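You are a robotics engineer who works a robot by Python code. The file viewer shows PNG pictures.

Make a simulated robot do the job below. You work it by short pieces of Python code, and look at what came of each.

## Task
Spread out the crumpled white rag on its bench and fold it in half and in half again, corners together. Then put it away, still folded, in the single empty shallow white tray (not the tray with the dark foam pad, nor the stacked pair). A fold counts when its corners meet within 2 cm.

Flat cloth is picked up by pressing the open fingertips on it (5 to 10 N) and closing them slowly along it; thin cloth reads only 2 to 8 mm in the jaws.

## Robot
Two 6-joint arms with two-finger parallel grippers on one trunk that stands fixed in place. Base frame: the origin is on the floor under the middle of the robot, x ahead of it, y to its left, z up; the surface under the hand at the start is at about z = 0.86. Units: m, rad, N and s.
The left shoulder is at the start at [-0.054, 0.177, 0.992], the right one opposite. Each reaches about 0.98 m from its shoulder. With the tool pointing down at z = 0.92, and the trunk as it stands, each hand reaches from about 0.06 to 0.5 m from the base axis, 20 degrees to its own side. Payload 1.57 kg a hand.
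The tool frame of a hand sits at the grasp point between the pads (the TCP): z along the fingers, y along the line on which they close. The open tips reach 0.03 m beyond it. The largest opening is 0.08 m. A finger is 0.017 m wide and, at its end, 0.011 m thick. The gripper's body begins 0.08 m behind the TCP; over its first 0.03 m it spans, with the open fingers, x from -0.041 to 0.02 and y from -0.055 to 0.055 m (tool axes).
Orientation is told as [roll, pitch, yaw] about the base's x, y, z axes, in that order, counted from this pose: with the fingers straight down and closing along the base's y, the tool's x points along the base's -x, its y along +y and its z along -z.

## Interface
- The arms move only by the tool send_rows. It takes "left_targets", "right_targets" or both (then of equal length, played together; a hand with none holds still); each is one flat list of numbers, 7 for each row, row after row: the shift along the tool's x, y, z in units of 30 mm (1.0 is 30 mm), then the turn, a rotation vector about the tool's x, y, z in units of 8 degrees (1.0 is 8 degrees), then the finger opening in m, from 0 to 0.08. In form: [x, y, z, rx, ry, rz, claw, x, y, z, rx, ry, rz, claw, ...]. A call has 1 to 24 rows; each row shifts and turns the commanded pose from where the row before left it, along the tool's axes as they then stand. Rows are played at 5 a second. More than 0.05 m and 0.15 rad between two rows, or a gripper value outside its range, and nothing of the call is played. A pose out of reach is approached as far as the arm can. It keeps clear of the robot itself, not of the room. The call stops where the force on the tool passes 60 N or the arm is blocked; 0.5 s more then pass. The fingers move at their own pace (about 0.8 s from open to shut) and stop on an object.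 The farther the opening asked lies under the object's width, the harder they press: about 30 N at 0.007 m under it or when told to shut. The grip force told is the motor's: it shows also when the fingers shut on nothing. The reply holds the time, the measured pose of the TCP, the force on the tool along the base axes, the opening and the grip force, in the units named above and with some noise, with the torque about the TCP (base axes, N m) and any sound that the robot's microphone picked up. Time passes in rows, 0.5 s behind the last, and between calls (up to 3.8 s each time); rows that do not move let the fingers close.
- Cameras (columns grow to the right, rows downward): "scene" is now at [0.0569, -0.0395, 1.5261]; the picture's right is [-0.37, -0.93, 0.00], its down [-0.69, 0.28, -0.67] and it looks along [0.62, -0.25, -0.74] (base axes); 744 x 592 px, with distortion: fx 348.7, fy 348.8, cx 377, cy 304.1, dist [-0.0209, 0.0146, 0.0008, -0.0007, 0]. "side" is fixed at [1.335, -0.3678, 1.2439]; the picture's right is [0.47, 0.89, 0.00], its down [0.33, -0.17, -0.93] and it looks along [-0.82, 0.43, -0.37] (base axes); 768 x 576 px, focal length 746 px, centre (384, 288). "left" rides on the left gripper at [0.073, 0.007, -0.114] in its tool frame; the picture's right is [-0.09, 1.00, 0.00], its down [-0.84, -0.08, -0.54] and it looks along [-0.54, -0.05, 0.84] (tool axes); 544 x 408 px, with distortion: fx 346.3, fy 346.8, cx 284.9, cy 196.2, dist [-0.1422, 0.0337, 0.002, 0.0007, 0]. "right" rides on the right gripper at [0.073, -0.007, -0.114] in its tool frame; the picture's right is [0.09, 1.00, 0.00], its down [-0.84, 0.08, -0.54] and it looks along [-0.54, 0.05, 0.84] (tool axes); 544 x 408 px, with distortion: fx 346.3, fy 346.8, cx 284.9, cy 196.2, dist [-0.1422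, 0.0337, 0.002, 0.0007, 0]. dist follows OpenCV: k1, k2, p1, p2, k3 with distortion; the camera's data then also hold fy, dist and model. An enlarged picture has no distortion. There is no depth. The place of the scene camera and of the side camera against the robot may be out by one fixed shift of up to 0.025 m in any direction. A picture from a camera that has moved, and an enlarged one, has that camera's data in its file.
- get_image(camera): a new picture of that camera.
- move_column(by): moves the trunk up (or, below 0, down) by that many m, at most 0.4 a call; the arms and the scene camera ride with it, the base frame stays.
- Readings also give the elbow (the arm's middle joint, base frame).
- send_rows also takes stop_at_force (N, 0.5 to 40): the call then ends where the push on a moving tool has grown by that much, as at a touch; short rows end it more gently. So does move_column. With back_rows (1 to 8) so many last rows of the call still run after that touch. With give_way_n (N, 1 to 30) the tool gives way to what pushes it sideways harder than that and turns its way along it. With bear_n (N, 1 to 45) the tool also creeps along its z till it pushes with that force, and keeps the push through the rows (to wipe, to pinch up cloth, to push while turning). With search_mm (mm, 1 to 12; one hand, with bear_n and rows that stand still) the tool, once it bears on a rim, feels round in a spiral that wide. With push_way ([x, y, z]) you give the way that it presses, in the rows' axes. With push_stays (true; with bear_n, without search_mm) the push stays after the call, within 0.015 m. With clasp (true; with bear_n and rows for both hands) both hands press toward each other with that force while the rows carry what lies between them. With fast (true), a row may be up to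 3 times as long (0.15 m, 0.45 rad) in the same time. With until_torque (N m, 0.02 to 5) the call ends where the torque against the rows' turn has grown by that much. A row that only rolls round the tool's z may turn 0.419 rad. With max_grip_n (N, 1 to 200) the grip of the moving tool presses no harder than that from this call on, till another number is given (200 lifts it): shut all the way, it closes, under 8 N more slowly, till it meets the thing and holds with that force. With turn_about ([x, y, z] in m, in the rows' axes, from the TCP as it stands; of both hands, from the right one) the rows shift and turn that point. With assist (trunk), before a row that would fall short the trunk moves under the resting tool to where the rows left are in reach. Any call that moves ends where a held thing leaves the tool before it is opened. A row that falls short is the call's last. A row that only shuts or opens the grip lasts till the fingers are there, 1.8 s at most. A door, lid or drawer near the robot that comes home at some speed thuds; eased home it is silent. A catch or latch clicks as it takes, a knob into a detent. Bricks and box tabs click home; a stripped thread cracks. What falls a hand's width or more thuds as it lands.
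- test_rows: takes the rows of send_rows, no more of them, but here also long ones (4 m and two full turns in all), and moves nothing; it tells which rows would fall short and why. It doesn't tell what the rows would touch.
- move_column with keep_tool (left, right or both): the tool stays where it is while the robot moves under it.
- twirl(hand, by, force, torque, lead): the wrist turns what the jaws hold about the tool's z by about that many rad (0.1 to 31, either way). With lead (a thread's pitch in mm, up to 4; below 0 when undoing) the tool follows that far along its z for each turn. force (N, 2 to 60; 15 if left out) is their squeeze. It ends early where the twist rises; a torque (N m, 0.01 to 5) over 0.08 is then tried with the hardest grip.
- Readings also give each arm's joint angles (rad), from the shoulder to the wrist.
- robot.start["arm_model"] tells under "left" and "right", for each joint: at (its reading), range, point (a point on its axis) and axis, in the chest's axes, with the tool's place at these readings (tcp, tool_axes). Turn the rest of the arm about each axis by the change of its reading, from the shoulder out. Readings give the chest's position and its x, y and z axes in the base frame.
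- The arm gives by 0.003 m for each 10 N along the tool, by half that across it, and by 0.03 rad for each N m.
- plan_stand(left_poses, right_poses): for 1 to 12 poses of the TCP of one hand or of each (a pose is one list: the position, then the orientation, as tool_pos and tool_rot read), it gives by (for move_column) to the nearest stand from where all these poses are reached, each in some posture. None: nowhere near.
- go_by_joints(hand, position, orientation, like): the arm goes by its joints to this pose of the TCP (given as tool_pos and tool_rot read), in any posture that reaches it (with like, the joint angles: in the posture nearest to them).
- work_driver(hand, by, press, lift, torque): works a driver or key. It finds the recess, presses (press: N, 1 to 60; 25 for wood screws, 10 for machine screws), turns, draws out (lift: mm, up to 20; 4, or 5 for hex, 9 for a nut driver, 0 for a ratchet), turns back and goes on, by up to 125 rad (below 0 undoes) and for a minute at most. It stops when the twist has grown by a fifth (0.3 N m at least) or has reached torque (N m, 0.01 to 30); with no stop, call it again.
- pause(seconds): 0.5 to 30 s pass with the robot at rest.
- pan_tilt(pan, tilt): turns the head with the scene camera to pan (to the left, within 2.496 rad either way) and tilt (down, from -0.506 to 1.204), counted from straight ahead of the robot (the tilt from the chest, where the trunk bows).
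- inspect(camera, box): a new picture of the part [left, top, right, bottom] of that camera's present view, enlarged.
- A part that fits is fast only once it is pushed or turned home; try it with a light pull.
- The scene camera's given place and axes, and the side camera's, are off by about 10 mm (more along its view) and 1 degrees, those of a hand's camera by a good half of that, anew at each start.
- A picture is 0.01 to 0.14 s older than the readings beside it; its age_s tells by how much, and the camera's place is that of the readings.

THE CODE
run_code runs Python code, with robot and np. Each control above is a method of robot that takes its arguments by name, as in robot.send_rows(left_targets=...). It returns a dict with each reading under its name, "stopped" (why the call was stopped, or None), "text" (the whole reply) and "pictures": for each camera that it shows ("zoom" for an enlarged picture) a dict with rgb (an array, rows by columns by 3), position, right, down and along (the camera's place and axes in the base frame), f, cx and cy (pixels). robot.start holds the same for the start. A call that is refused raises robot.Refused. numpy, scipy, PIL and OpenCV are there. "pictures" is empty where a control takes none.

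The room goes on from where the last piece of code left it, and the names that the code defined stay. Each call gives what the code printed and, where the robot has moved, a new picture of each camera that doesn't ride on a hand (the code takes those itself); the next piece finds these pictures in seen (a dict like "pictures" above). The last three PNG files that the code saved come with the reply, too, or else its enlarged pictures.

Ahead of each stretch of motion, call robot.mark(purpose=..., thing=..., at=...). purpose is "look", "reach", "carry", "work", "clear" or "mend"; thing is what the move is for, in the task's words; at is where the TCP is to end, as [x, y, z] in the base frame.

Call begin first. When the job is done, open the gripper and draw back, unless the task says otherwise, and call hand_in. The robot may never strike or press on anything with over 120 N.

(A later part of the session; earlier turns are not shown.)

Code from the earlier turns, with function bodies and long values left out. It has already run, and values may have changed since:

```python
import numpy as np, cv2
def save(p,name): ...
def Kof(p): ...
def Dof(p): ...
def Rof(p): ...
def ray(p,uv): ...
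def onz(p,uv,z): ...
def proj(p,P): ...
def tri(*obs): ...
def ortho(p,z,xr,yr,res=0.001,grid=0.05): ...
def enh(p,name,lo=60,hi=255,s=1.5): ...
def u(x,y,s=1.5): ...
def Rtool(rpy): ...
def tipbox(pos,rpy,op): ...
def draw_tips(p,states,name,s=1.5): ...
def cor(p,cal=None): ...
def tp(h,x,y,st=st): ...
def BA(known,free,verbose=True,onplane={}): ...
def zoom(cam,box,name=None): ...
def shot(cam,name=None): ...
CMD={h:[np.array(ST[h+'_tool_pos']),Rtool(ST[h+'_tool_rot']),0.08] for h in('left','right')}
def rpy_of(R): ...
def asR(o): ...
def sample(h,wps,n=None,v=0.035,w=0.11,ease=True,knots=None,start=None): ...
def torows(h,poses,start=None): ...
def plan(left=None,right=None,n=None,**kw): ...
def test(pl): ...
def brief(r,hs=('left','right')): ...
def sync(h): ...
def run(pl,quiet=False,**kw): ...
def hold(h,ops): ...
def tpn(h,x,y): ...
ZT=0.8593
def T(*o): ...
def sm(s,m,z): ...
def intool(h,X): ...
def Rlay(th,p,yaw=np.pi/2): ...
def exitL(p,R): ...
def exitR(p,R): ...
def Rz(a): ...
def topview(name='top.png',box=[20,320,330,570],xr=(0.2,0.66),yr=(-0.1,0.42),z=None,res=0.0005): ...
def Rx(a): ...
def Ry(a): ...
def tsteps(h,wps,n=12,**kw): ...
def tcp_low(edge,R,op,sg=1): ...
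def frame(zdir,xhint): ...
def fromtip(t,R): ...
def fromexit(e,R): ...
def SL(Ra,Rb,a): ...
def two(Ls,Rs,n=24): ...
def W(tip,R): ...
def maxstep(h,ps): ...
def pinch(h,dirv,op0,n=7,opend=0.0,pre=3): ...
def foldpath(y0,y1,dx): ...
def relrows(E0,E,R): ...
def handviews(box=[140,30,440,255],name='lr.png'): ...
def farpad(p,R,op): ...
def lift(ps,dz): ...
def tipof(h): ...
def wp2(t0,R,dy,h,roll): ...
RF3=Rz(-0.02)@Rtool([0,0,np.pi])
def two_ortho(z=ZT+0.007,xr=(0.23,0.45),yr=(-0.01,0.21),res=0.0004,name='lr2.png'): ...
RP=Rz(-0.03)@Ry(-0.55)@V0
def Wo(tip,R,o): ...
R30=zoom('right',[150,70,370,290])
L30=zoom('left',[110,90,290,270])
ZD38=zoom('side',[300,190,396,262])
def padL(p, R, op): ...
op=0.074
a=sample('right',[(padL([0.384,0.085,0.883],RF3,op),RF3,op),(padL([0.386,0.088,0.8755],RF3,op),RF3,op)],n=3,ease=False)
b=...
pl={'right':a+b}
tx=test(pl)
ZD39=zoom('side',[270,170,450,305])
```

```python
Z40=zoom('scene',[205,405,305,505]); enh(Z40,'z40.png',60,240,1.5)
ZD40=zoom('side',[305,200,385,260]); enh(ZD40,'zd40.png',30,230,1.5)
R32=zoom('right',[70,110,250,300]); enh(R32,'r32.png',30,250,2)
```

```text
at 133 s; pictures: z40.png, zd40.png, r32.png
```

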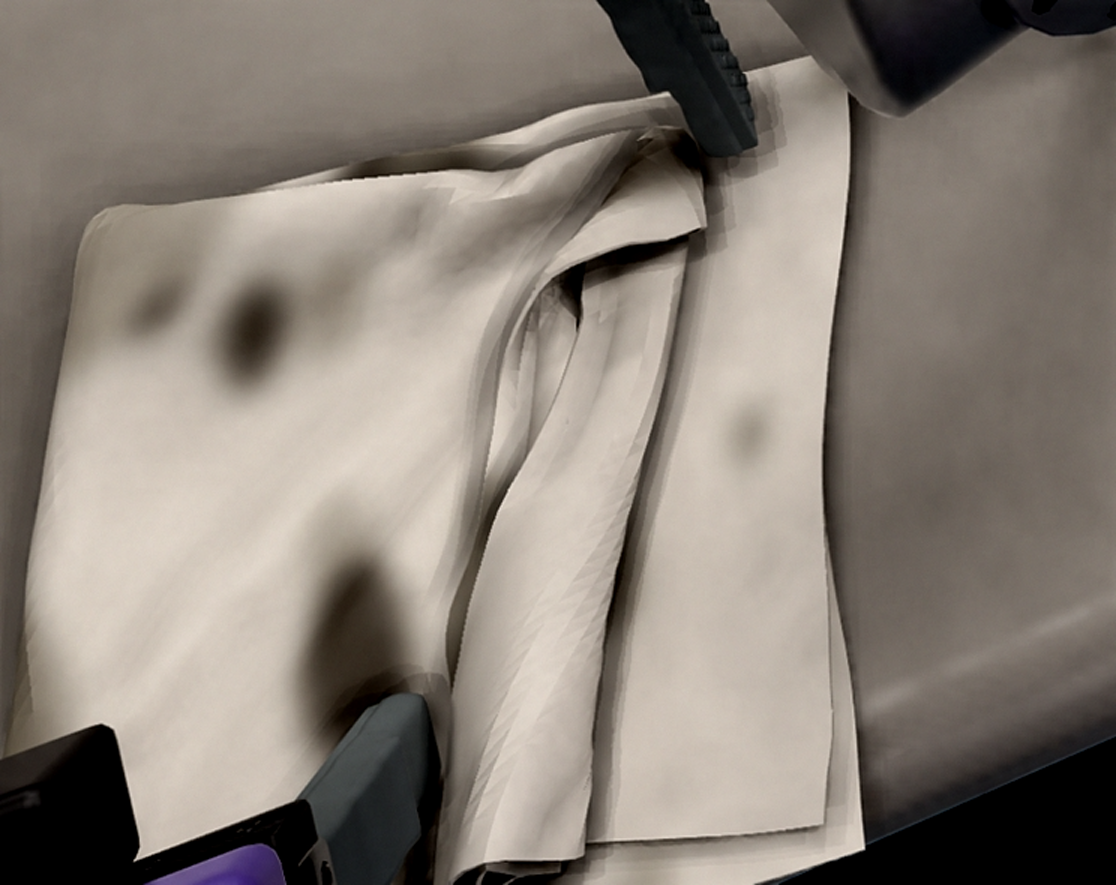

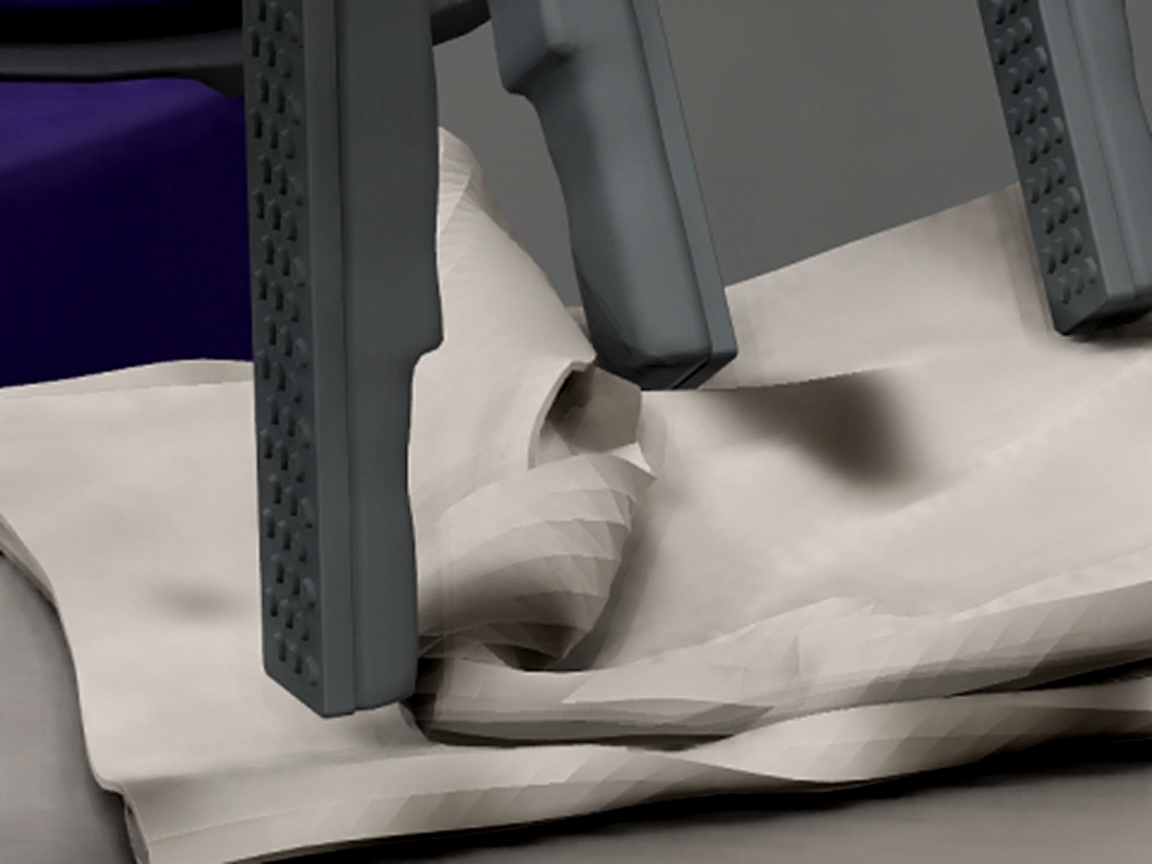

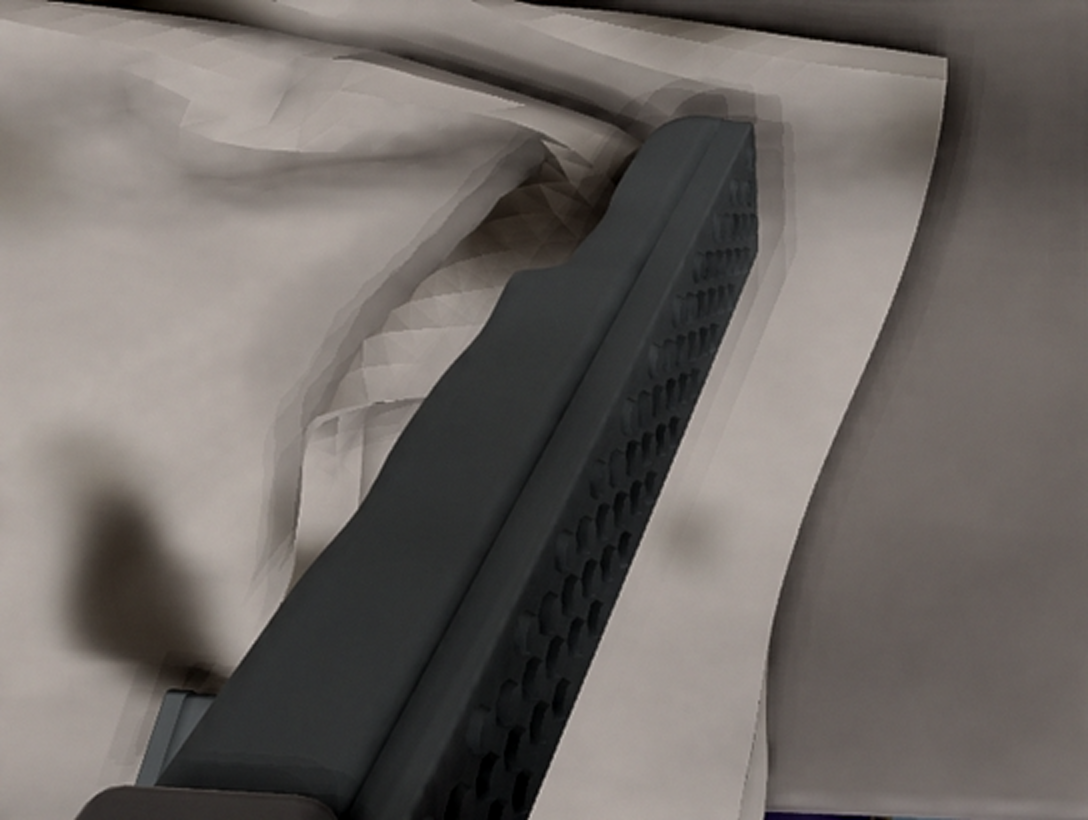

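```python
def padR(p,R,op):  # pad of the finger on the robot's right (-y) at p
    yv=R[:,1]*np.sign(R[1,1]); return np.array(p)-0.03*R[:,2]+op/2*yv
aL=sample('left',[(padR([0.298,0.114,0.884],RP,0.04),RP,0.04),(padR([0.295,0.119,0.884],RP,0.008),RP,0.008),(padR([0.293,0.119,0.8755],RP,0.006),RP,0.006)],n=11,knots=[2.,6.,3.])
aR=sample('right',[(padL([0.394,0.02,0.90],RF3,0.074),RF3,0.074),(padL([0.37,0.09,0.90],RF3,0.074),RF3,0.074),(padL([0.364,0.098,0.8715],RF3,0.074),RF3,0.074)],n=11,knots=[2.5,5.,3.5])
bL=sample('left',[(padR([0.286,0.075,0.8745],RP,0.006),RP,0.006),(padR([0.281,0.04,0.8745],RP,0.006),RP,0.006)],n=11,start=list(aL[-1]))
bR=sample('right',[(padL([0.364,0.06,0.8705],RF3,0.074),RF3,0.074),(padL([0.364,0.016,0.8705],RF3,0.074),RF3,0.074)],n=11,start=list(aR[-1]))
print(test({'left':aL+bL,'right':aR+bR}))
```

```text
every row is in reach
at 133 s; pictures: scene, side
```

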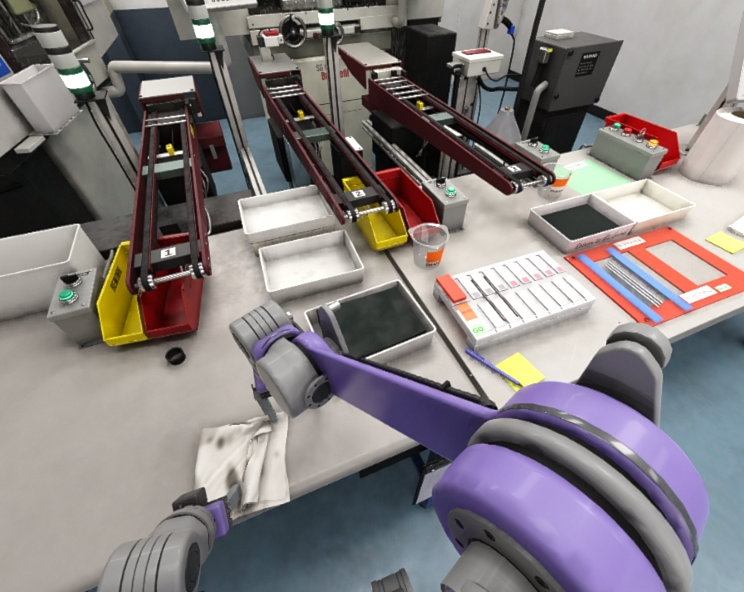

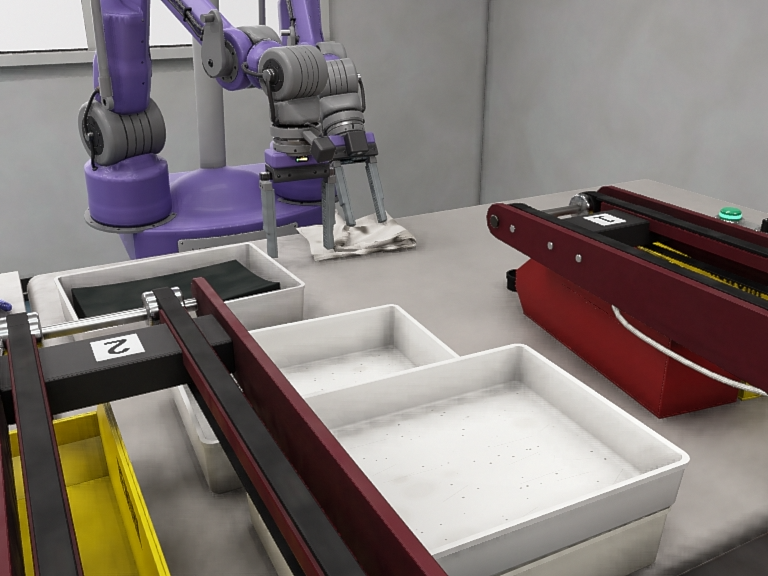

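```python
robot.mark(purpose='mend',thing='rolled hem of the folded rag: roll it open',at=[float(x) for x in bR[-1][0]])
r=run({'left':aL,'right':aR})
L33,R33=handviews([90,60,430,315])
ZD41=zoom('side',[300,190,420,280]); enh(ZD41,'zd41.png',30,230,1.5)
```

```text
t 135.8 stopped None
  left [0.2785, 0.1234, 0.8994] [-0.002, -0.55, -0.024] F [0.7, 0.8, 0.4] open 0.0073 grip 0.1
  right [0.3643, 0.0609, 0.8991] [0.004, -0.002, 3.116] F [0.7, 0.5, -0.7] open 0.0734 grip 0.1
at 136 s; pictures: scene, side, lr.png, zd41.png
```

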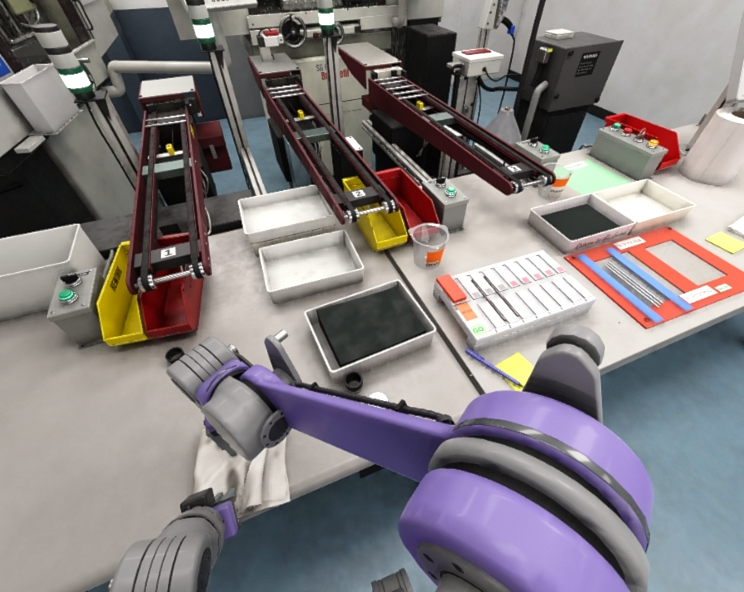

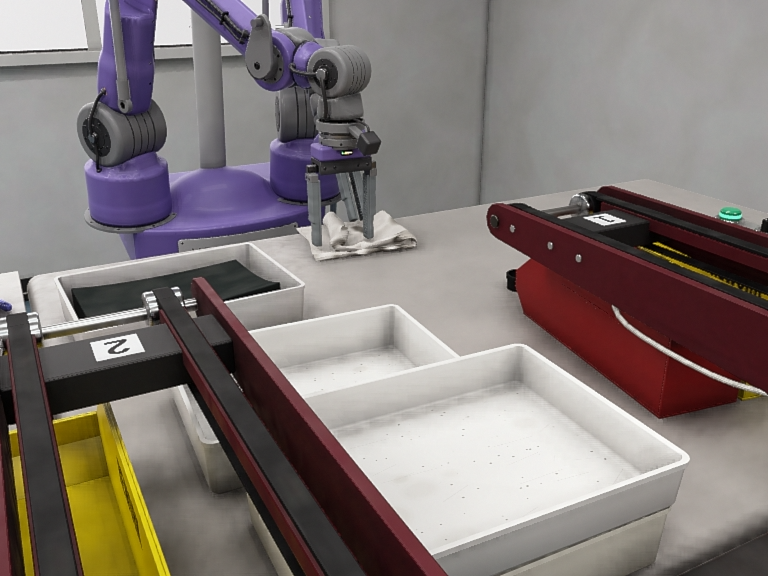

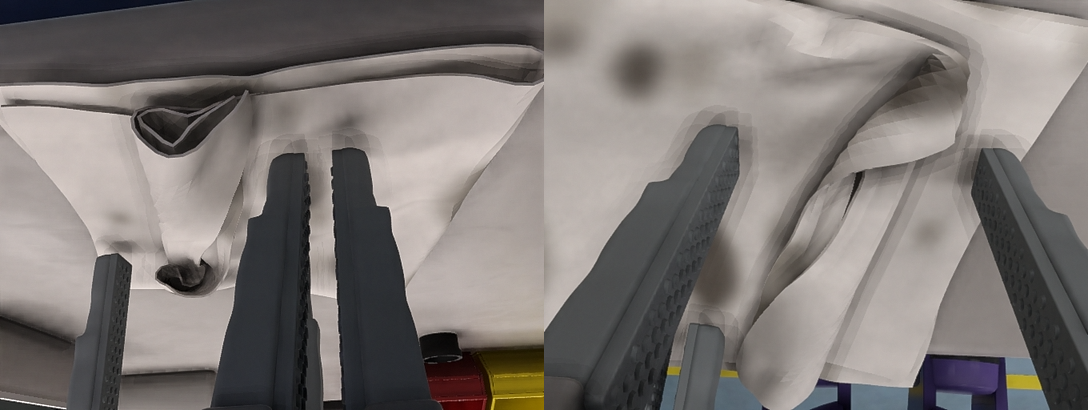

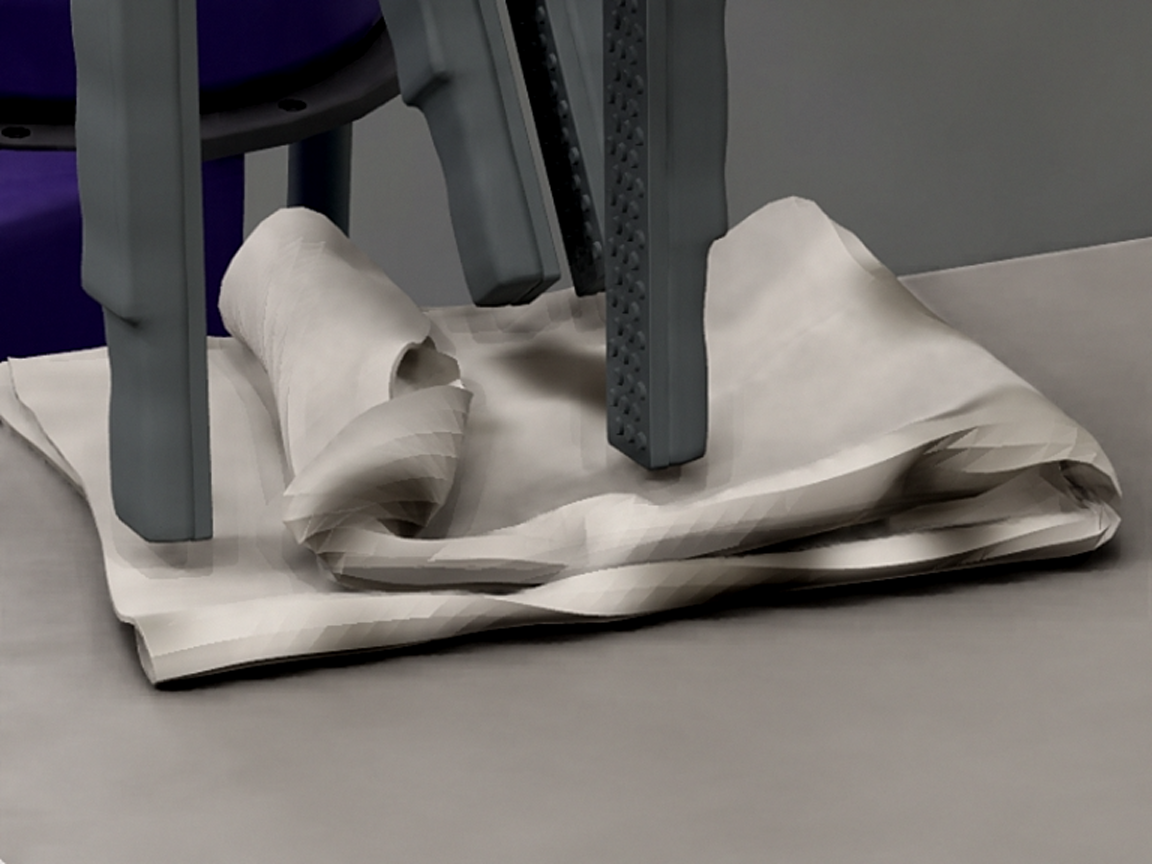

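```python
print({h:(np.round(CMD[h][0],4),CMD[h][2]) for h in CMD})
print(len(bL),len(bR))
for a,b in zip(bL,bR):
    print(np.round(a[0],4),round(a[2],4),np.round(b[0],4),round(b[2],4))
zoom('side',[270,170,450,305],'s.png')
topview('top.png',box=[160,390,330,550],xr=(0.22,0.46),yr=(-0.03,0.21),res=0.0003)
```

```text
{'left': (array([0.2774, 0.1225, 0.9011]), np.float64(0.006)), 'right': (array([0.3633, 0.061 , 0.9015]), np.float64(0.074))}
11 11
[0.2768 0.1187 0.9009] 0.006 [0.3633 0.0571 0.9013] 0.074
[0.2756 0.1116 0.9007] 0.006 [0.3633 0.0497 0.9011] 0.074
[0.2742 0.1032 0.9005] 0.006 [0.3633 0.0409 0.9008] 0.074
[0.2729 0.0948 0.9003] 0.006 [0.3633 0.0322 0.9006] 0.074
[0.2716 0.0864 0.9001] 0.006 [0.3633 0.0235 0.9005] 0.074
[0.2703 0.078  0.9001] 0.006 [0.3633 0.0148 0.9005] 0.074
[0.2691 0.0696 0.9001] 0.006 [0.3633 0.0061 0.9005] 0.074
[0.2679 0.0612 0.9001] 0.006 [ 0.3633 -0.0027  0.9005] 0.074
[0.2667 0.0527 0.9001] 0.006 [ 0.3633 -0.0114  0.9005] 0.074
[0.2658 0.0464 0.9001] 0.006 [ 0.3633 -0.0179  0.9005] 0.074
[0.2654 0.0435 0.9001] 0.006 [ 0.3633 -0.021   0.9005] 0.074
at 136 s; pictures: s.png, top.png
```

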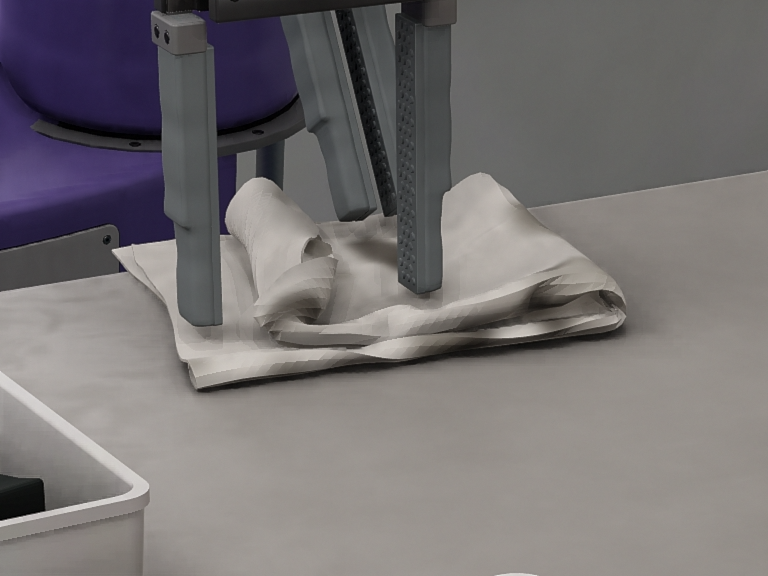

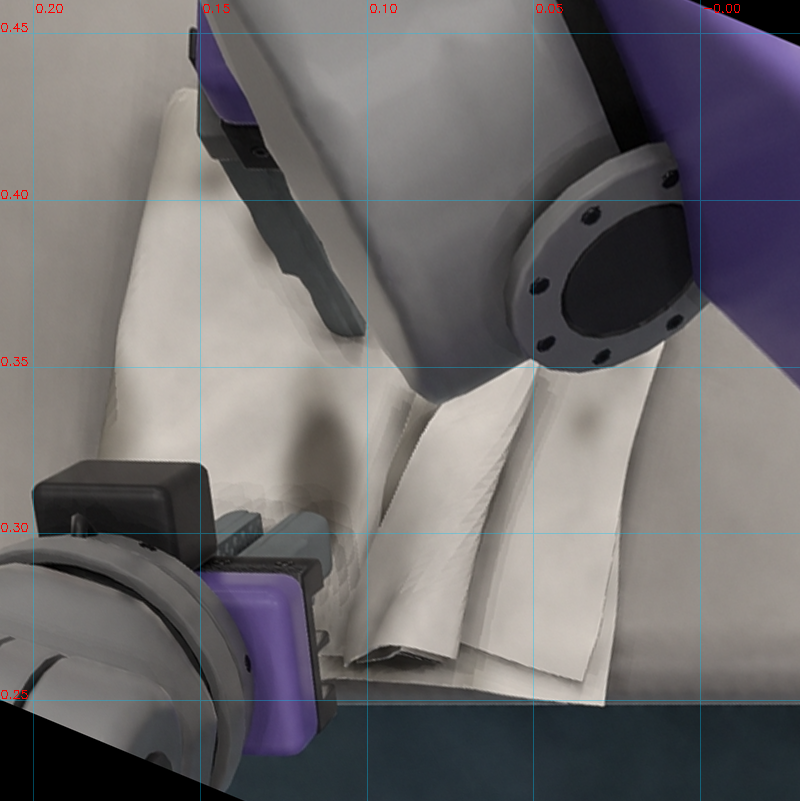

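```python
robot.mark(purpose='mend',thing='rolled hem of the white rag',at=[0.3633,-0.021,0.9005])
r=run({'left':bL[:6],'right':bR[:6]}); brief(r)
zoom('side',[270,170,450,305],'s.png')
topview('top.png',box=[160,390,330,550],xr=(0.22,0.46),yr=(-0.03,0.21),res=0.0003)
shot('left','l.png')
```

```text
t 137.4 stopped None
  left [0.2719, 0.0778, 0.8991] [-0.001, -0.55, -0.024] F [0.3, 0.2, 0.0] open 0.0073 grip 0.0
  right [0.3633, 0.0154, 0.8982] [0.004, -0.002, 3.116] F [-0.6, -0.8, -0.5] open 0.0734 grip 0.0
t 137.4 stopped None
  left [0.2719, 0.0778, 0.8991] [-0.001, -0.55, -0.024] F [0.3, 0.2, 0.0] open 0.0073 grip 0.0
  right [0.3633, 0.0154, 0.8982] [0.004, -0.002, 3.116] F [-0.6, -0.8, -0.5] open 0.0734 grip 0.0
at 137 s; pictures: scene, side, s.png, top.png, l.png
```

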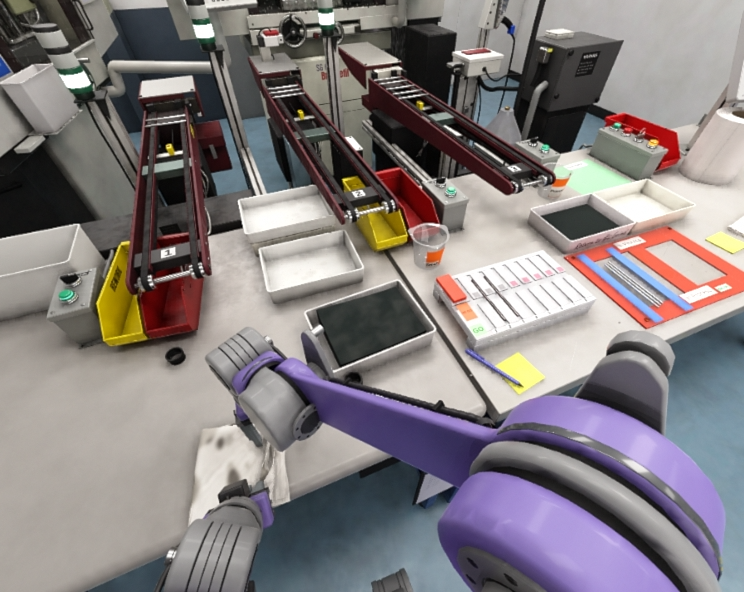

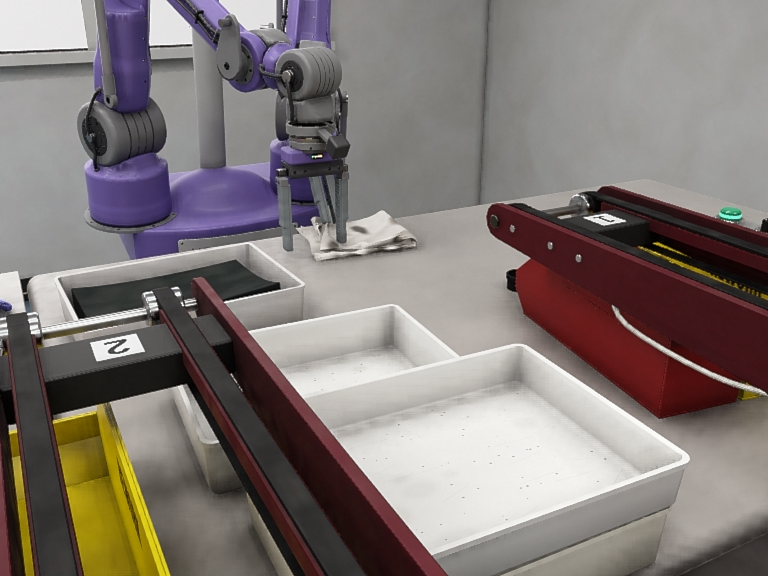

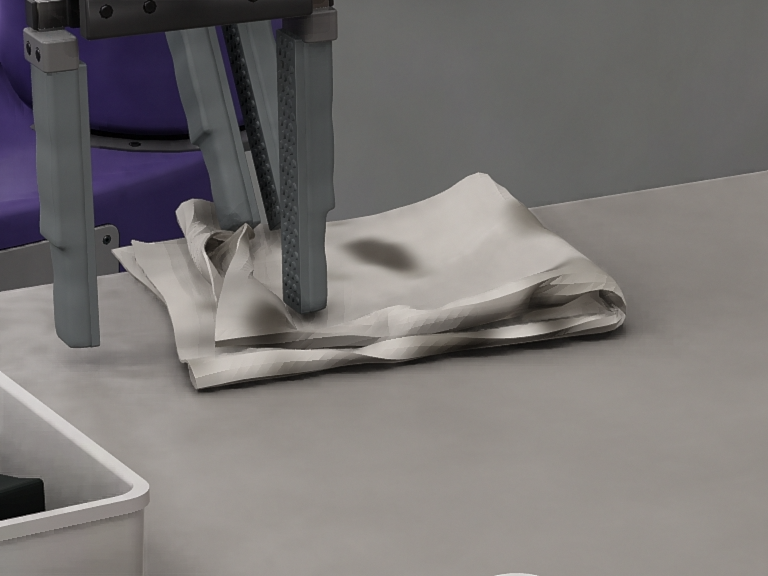

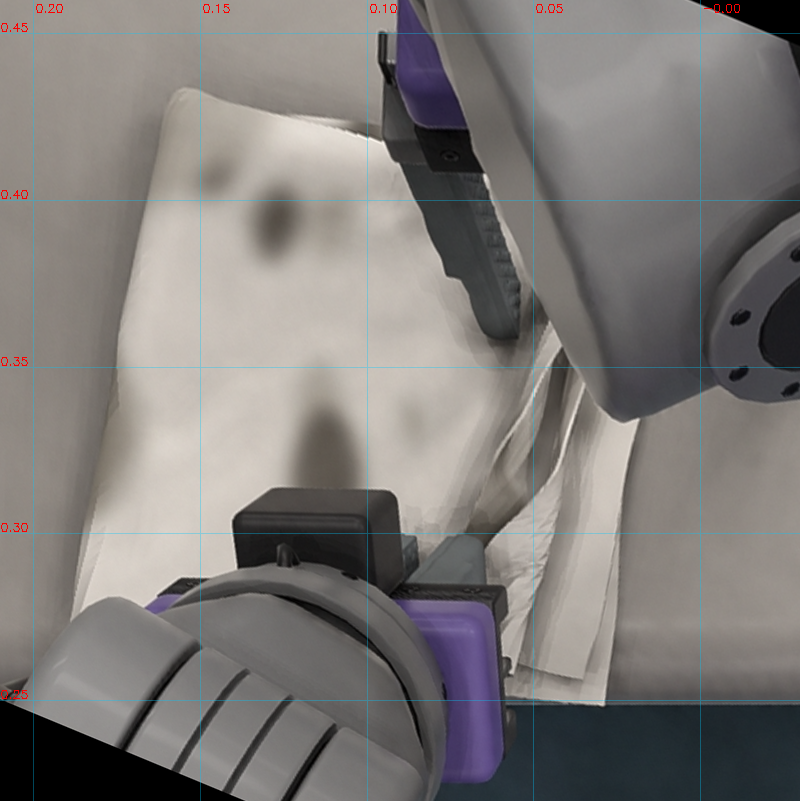

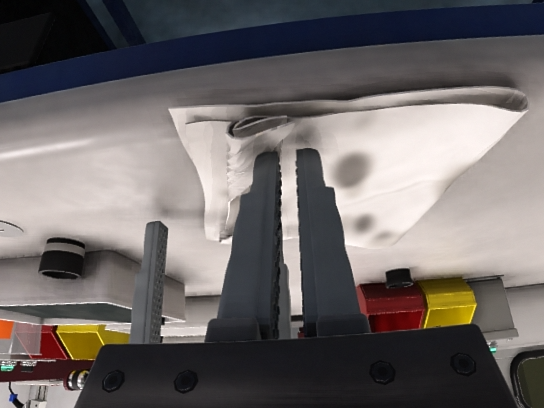

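```python
zoom('left',[160,80,340,215],'l.png')
zoom('side',[285,205,365,265],'s.png')
shot('right','r.png')
```

```text
at 137 s; pictures: l.png, s.png, r.png
```

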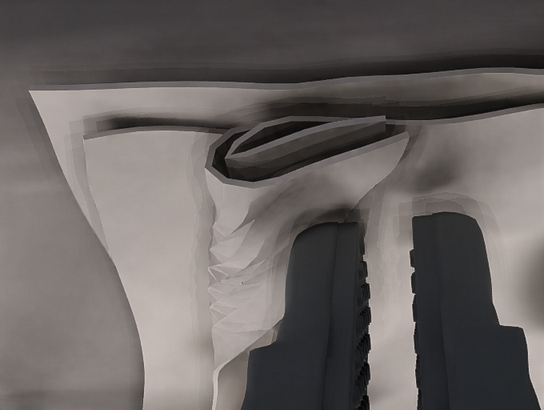

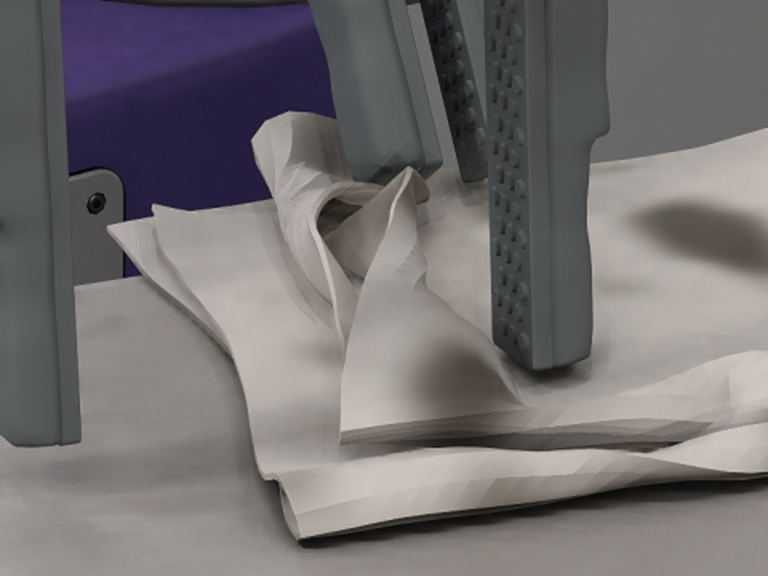

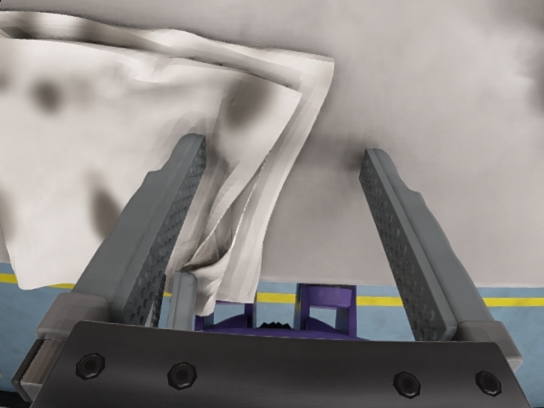

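```python
r=run({'left':bL[6:],'right':bR[6:]}); brief(r)
zoom('left',[150,60,350,210],'l.png')
zoom('side',[270,190,390,280],'s.png')
shot('right','r.png')
```

```text
t 139.0 stopped None
  left [0.2642, 0.0437, 0.8986] [0.0, -0.553, -0.024] F [0.2, 0.0, -0.8] open 0.0054 grip 0.0
  right [0.363, -0.02, 0.8972] [0.004, -0.002, 3.116] F [-0.3, 0.2, 0.4] open 0.0734 grip 0.1
t 139.0 stopped None
  left [0.2642, 0.0437, 0.8986] [0.0, -0.553, -0.024] F [0.2, 0.0, -0.8] open 0.0054 grip 0.0
  right [0.363, -0.02, 0.8972] [0.004, -0.002, 3.116] F [-0.3, 0.2, 0.4] open 0.0734 grip 0.1
at 139 s; pictures: scene, side, l.png, s.png, r.png
```

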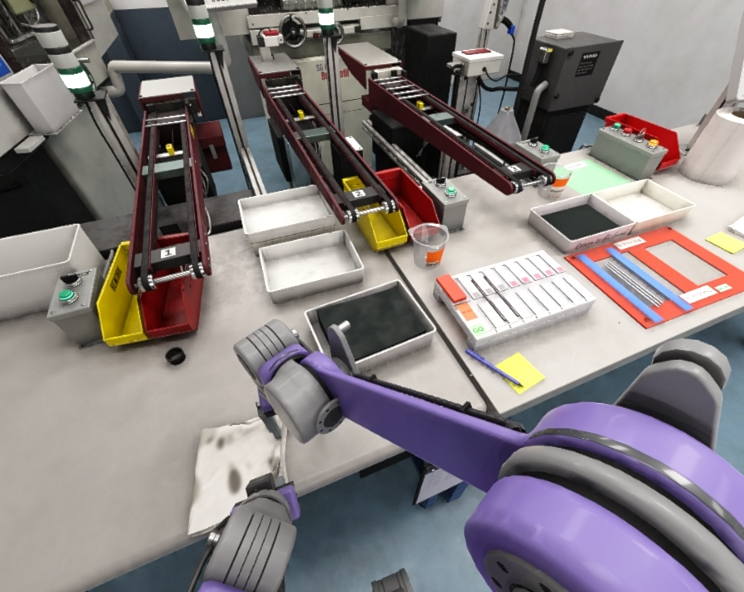

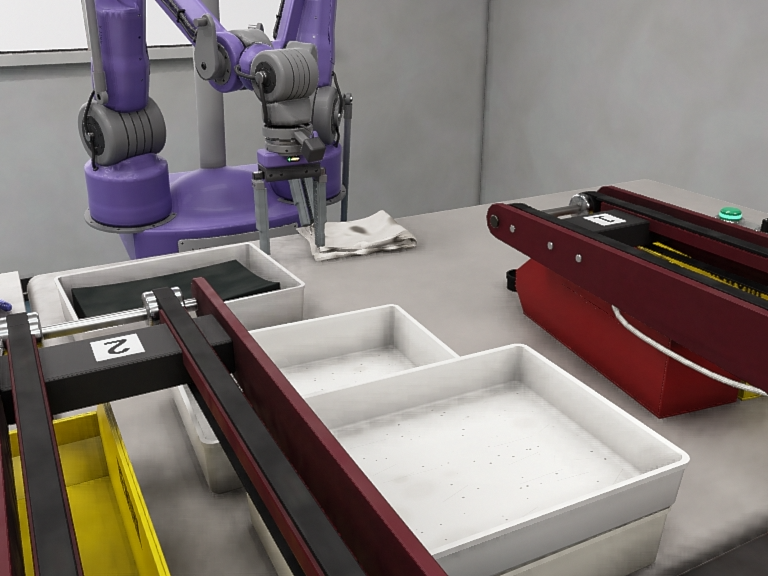

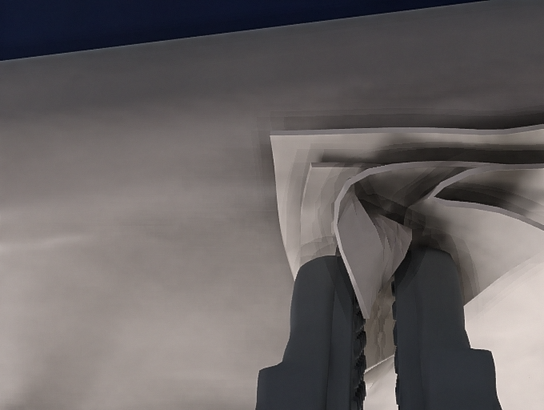

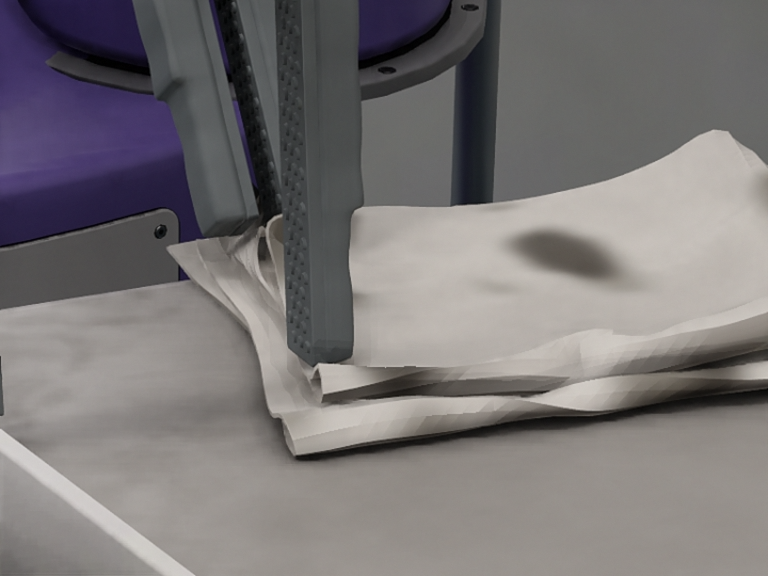

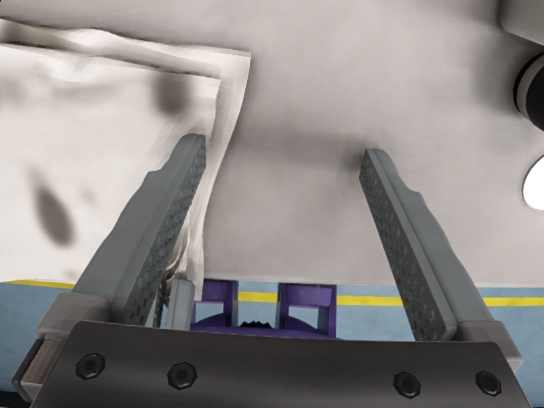

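```python
p=zoom('left',[245,100,345,190],'l0.png'); enh(p,'l.png',20,200,1.6)
p=zoom('right',[130,200,250,320],'r0.png'); enh(p,'r.png',20,230,1.6)
topview('top.png',box=[220,440,310,530],xr=(0.22,0.34),yr=(0.0,0.12),res=0.00015)
```

```text
at 139 s; pictures: r0.png, r.png, top.png
```

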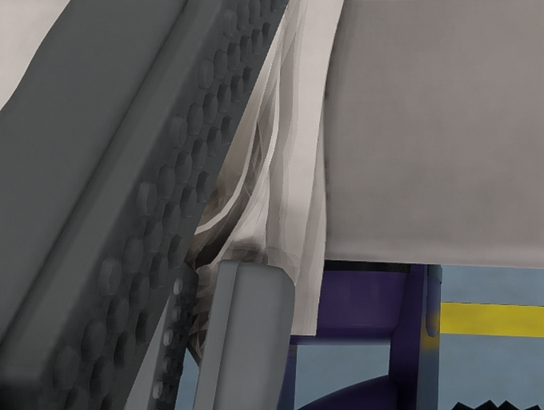

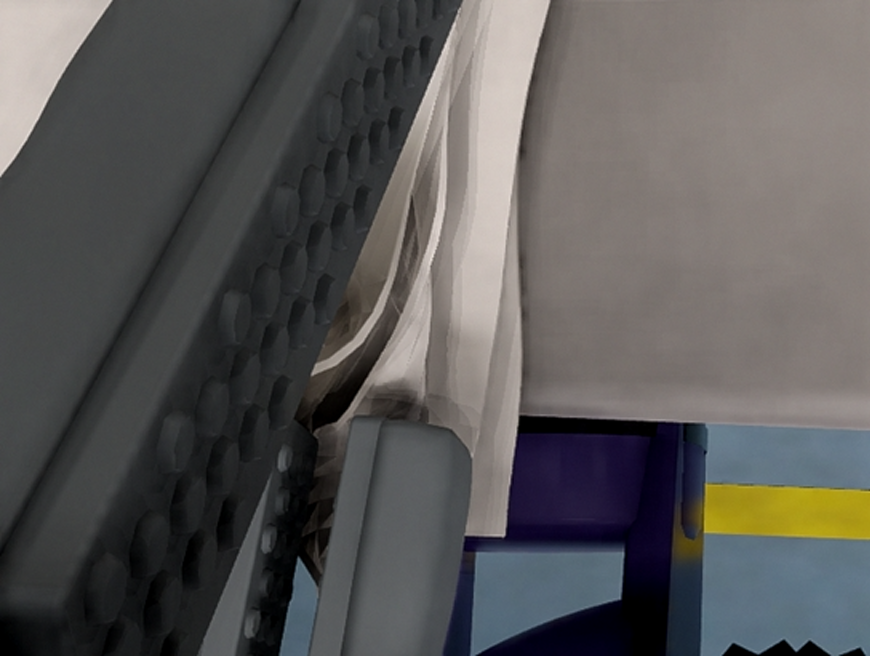

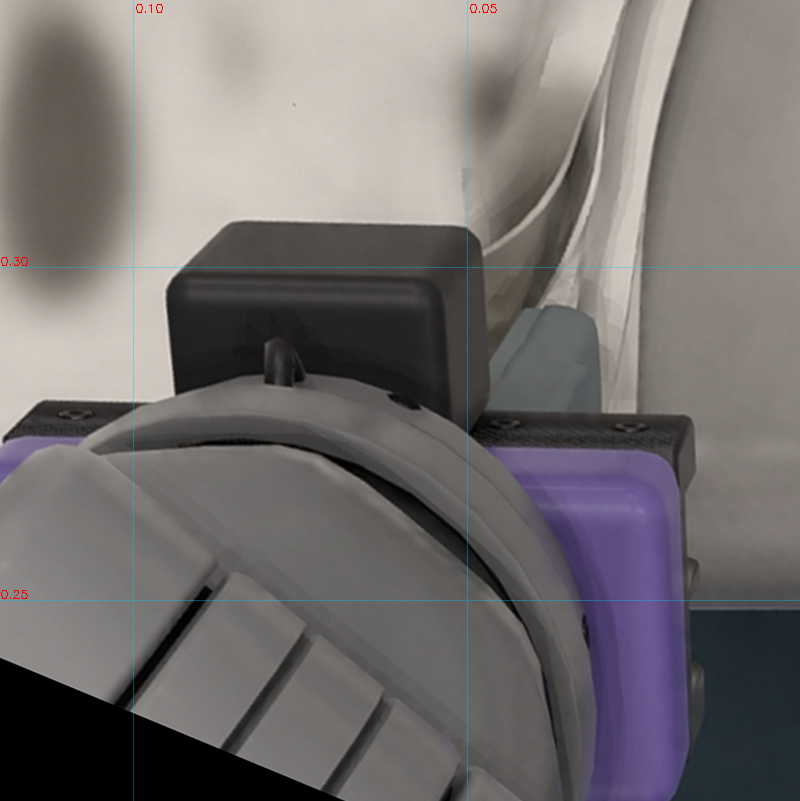

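View l.png

```text
The path l.png is not an absolute path, it should start with `/`. Maybe you meant /l.png?
```

```python
p=zoom('left',[235,100,375,205],'l0.png'); enh(p,'l.png',20,200,2)
```

```text
at 139 s; pictures: l0.png, l.png
```

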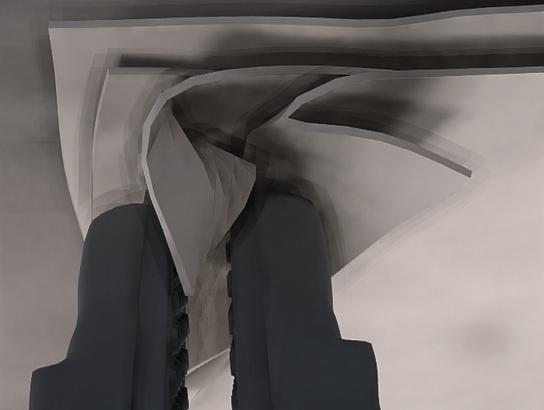

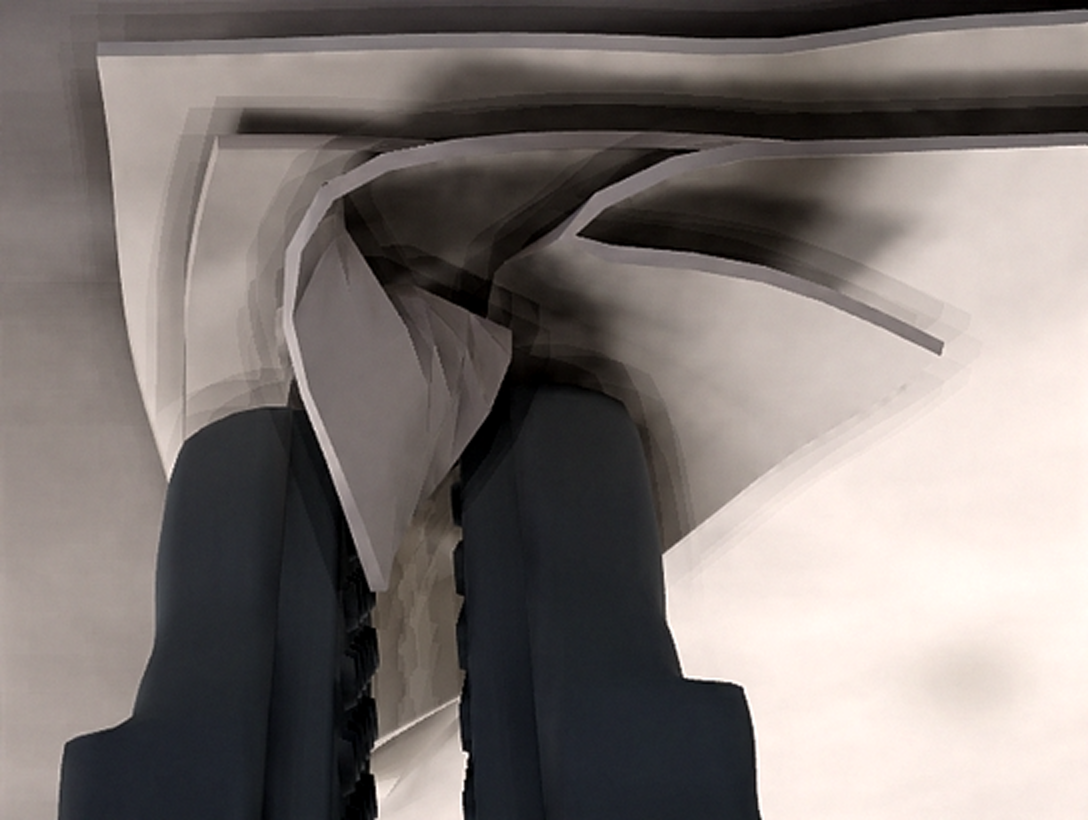

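```python
pL=CMD['left'][0].copy(); pR=CMD['right'][0].copy()
print(pL,pR)
wl=[(pL+np.array([-0.005,-0.016,0.0]),RP,0.006),(pL+np.array([-0.008,-0.028,0.004]),RP,0.006),(pL+np.array([-0.004,-0.030,0.03]),RP,0.006),(pL+np.array([0.0,-0.015,0.055]),RP,0.006)]
wr=[(pR+np.array([0.003,-0.008,0.015]),RF3,0.074),(pR+np.array([0.008,-0.018,0.035]),RF3,0.074),(pR+np.array([0.015,-0.025,0.06]),RF3,0.074),(pR+np.array([0.02,-0.025,0.08]),RF3,0.074)]
pl=plan(left=wl,right=wr,n=9)
for a,b in zip(pl['left'],pl['right']): print(np.round(a[0],4),np.round(b[0],4))
print(test(pl))
```

```text
[0.26541643 0.043469   0.90007574] [ 0.36326005 -0.0209926   0.9005    ]
[0.2637 0.0384 0.9001] [ 0.3641 -0.0235  0.9051]
[0.2609 0.0291 0.9001] [ 0.3659 -0.0282  0.9139]
[0.2577 0.017  0.9027] [ 0.3683 -0.0337  0.9241]
[0.2581 0.0144 0.9104] [ 0.371  -0.0386  0.9345]
[0.2603 0.0136 0.9234] [ 0.374  -0.0427  0.9453]
[0.2621 0.0141 0.9347] [ 0.3772 -0.0457  0.9565]
[0.2637 0.0191 0.9448] [ 0.3801 -0.046   0.9678]
[0.2649 0.0252 0.9519] [ 0.3823 -0.046   0.9764]
[0.2654 0.0285 0.9551] [ 0.3833 -0.046   0.9805]
every row is in reach
at 139 s; pictures: scene, side
```

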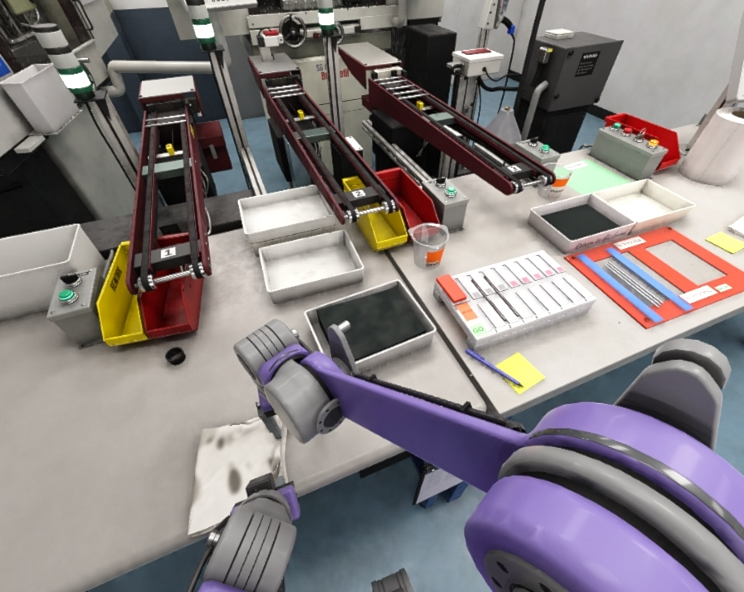

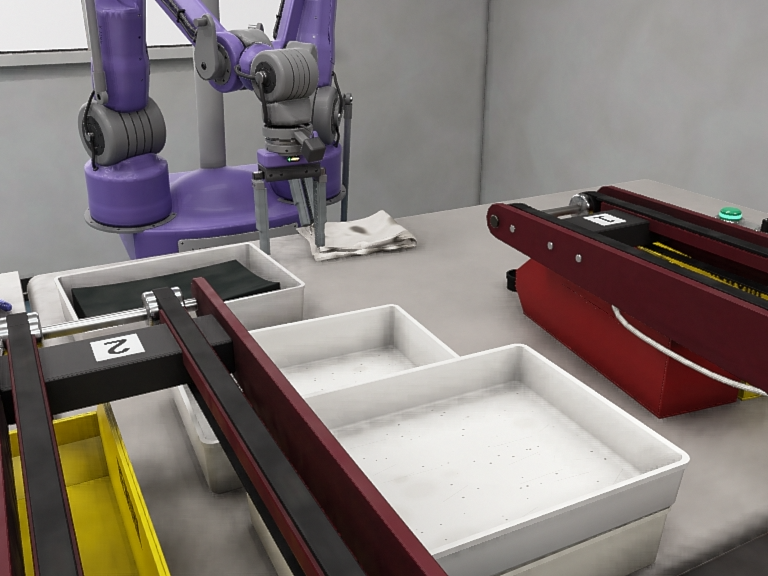

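```python
robot.mark(purpose='mend',thing='curled corner of the white rag',at=[0.2654,0.0285,0.9551])
r=run(pl); brief(r)
p=zoom('left',[200,60,400,210],'l0.png'); enh(p,'l.png',20,220,2)
zoom('side',[270,190,390,280],'s.png')
shot('right','r.png')
```

```text
t 141.3 stopped None
  left [0.2663, 0.03, 0.9544] [0.0, -0.551, -0.024] F [-0.1, 0.3, -0.3] open 0.0054 grip 0.0
  right [0.3827, -0.0451, 0.9789] [0.004, -0.002, 3.116] F [0.4, 1.0, -0.1] open 0.0734 grip 0.1
t 141.3 stopped None
  left [0.2663, 0.03, 0.9544] [0.0, -0.551, -0.024] F [-0.1, 0.3, -0.3] open 0.0054 grip 0.0
  right [0.3827, -0.0451, 0.9789] [0.004, -0.002, 3.116] F [0.4, 1.0, -0.1] open 0.0734 grip 0.1
at 141 s; pictures: scene, side, l.png, s.png, r.png
```

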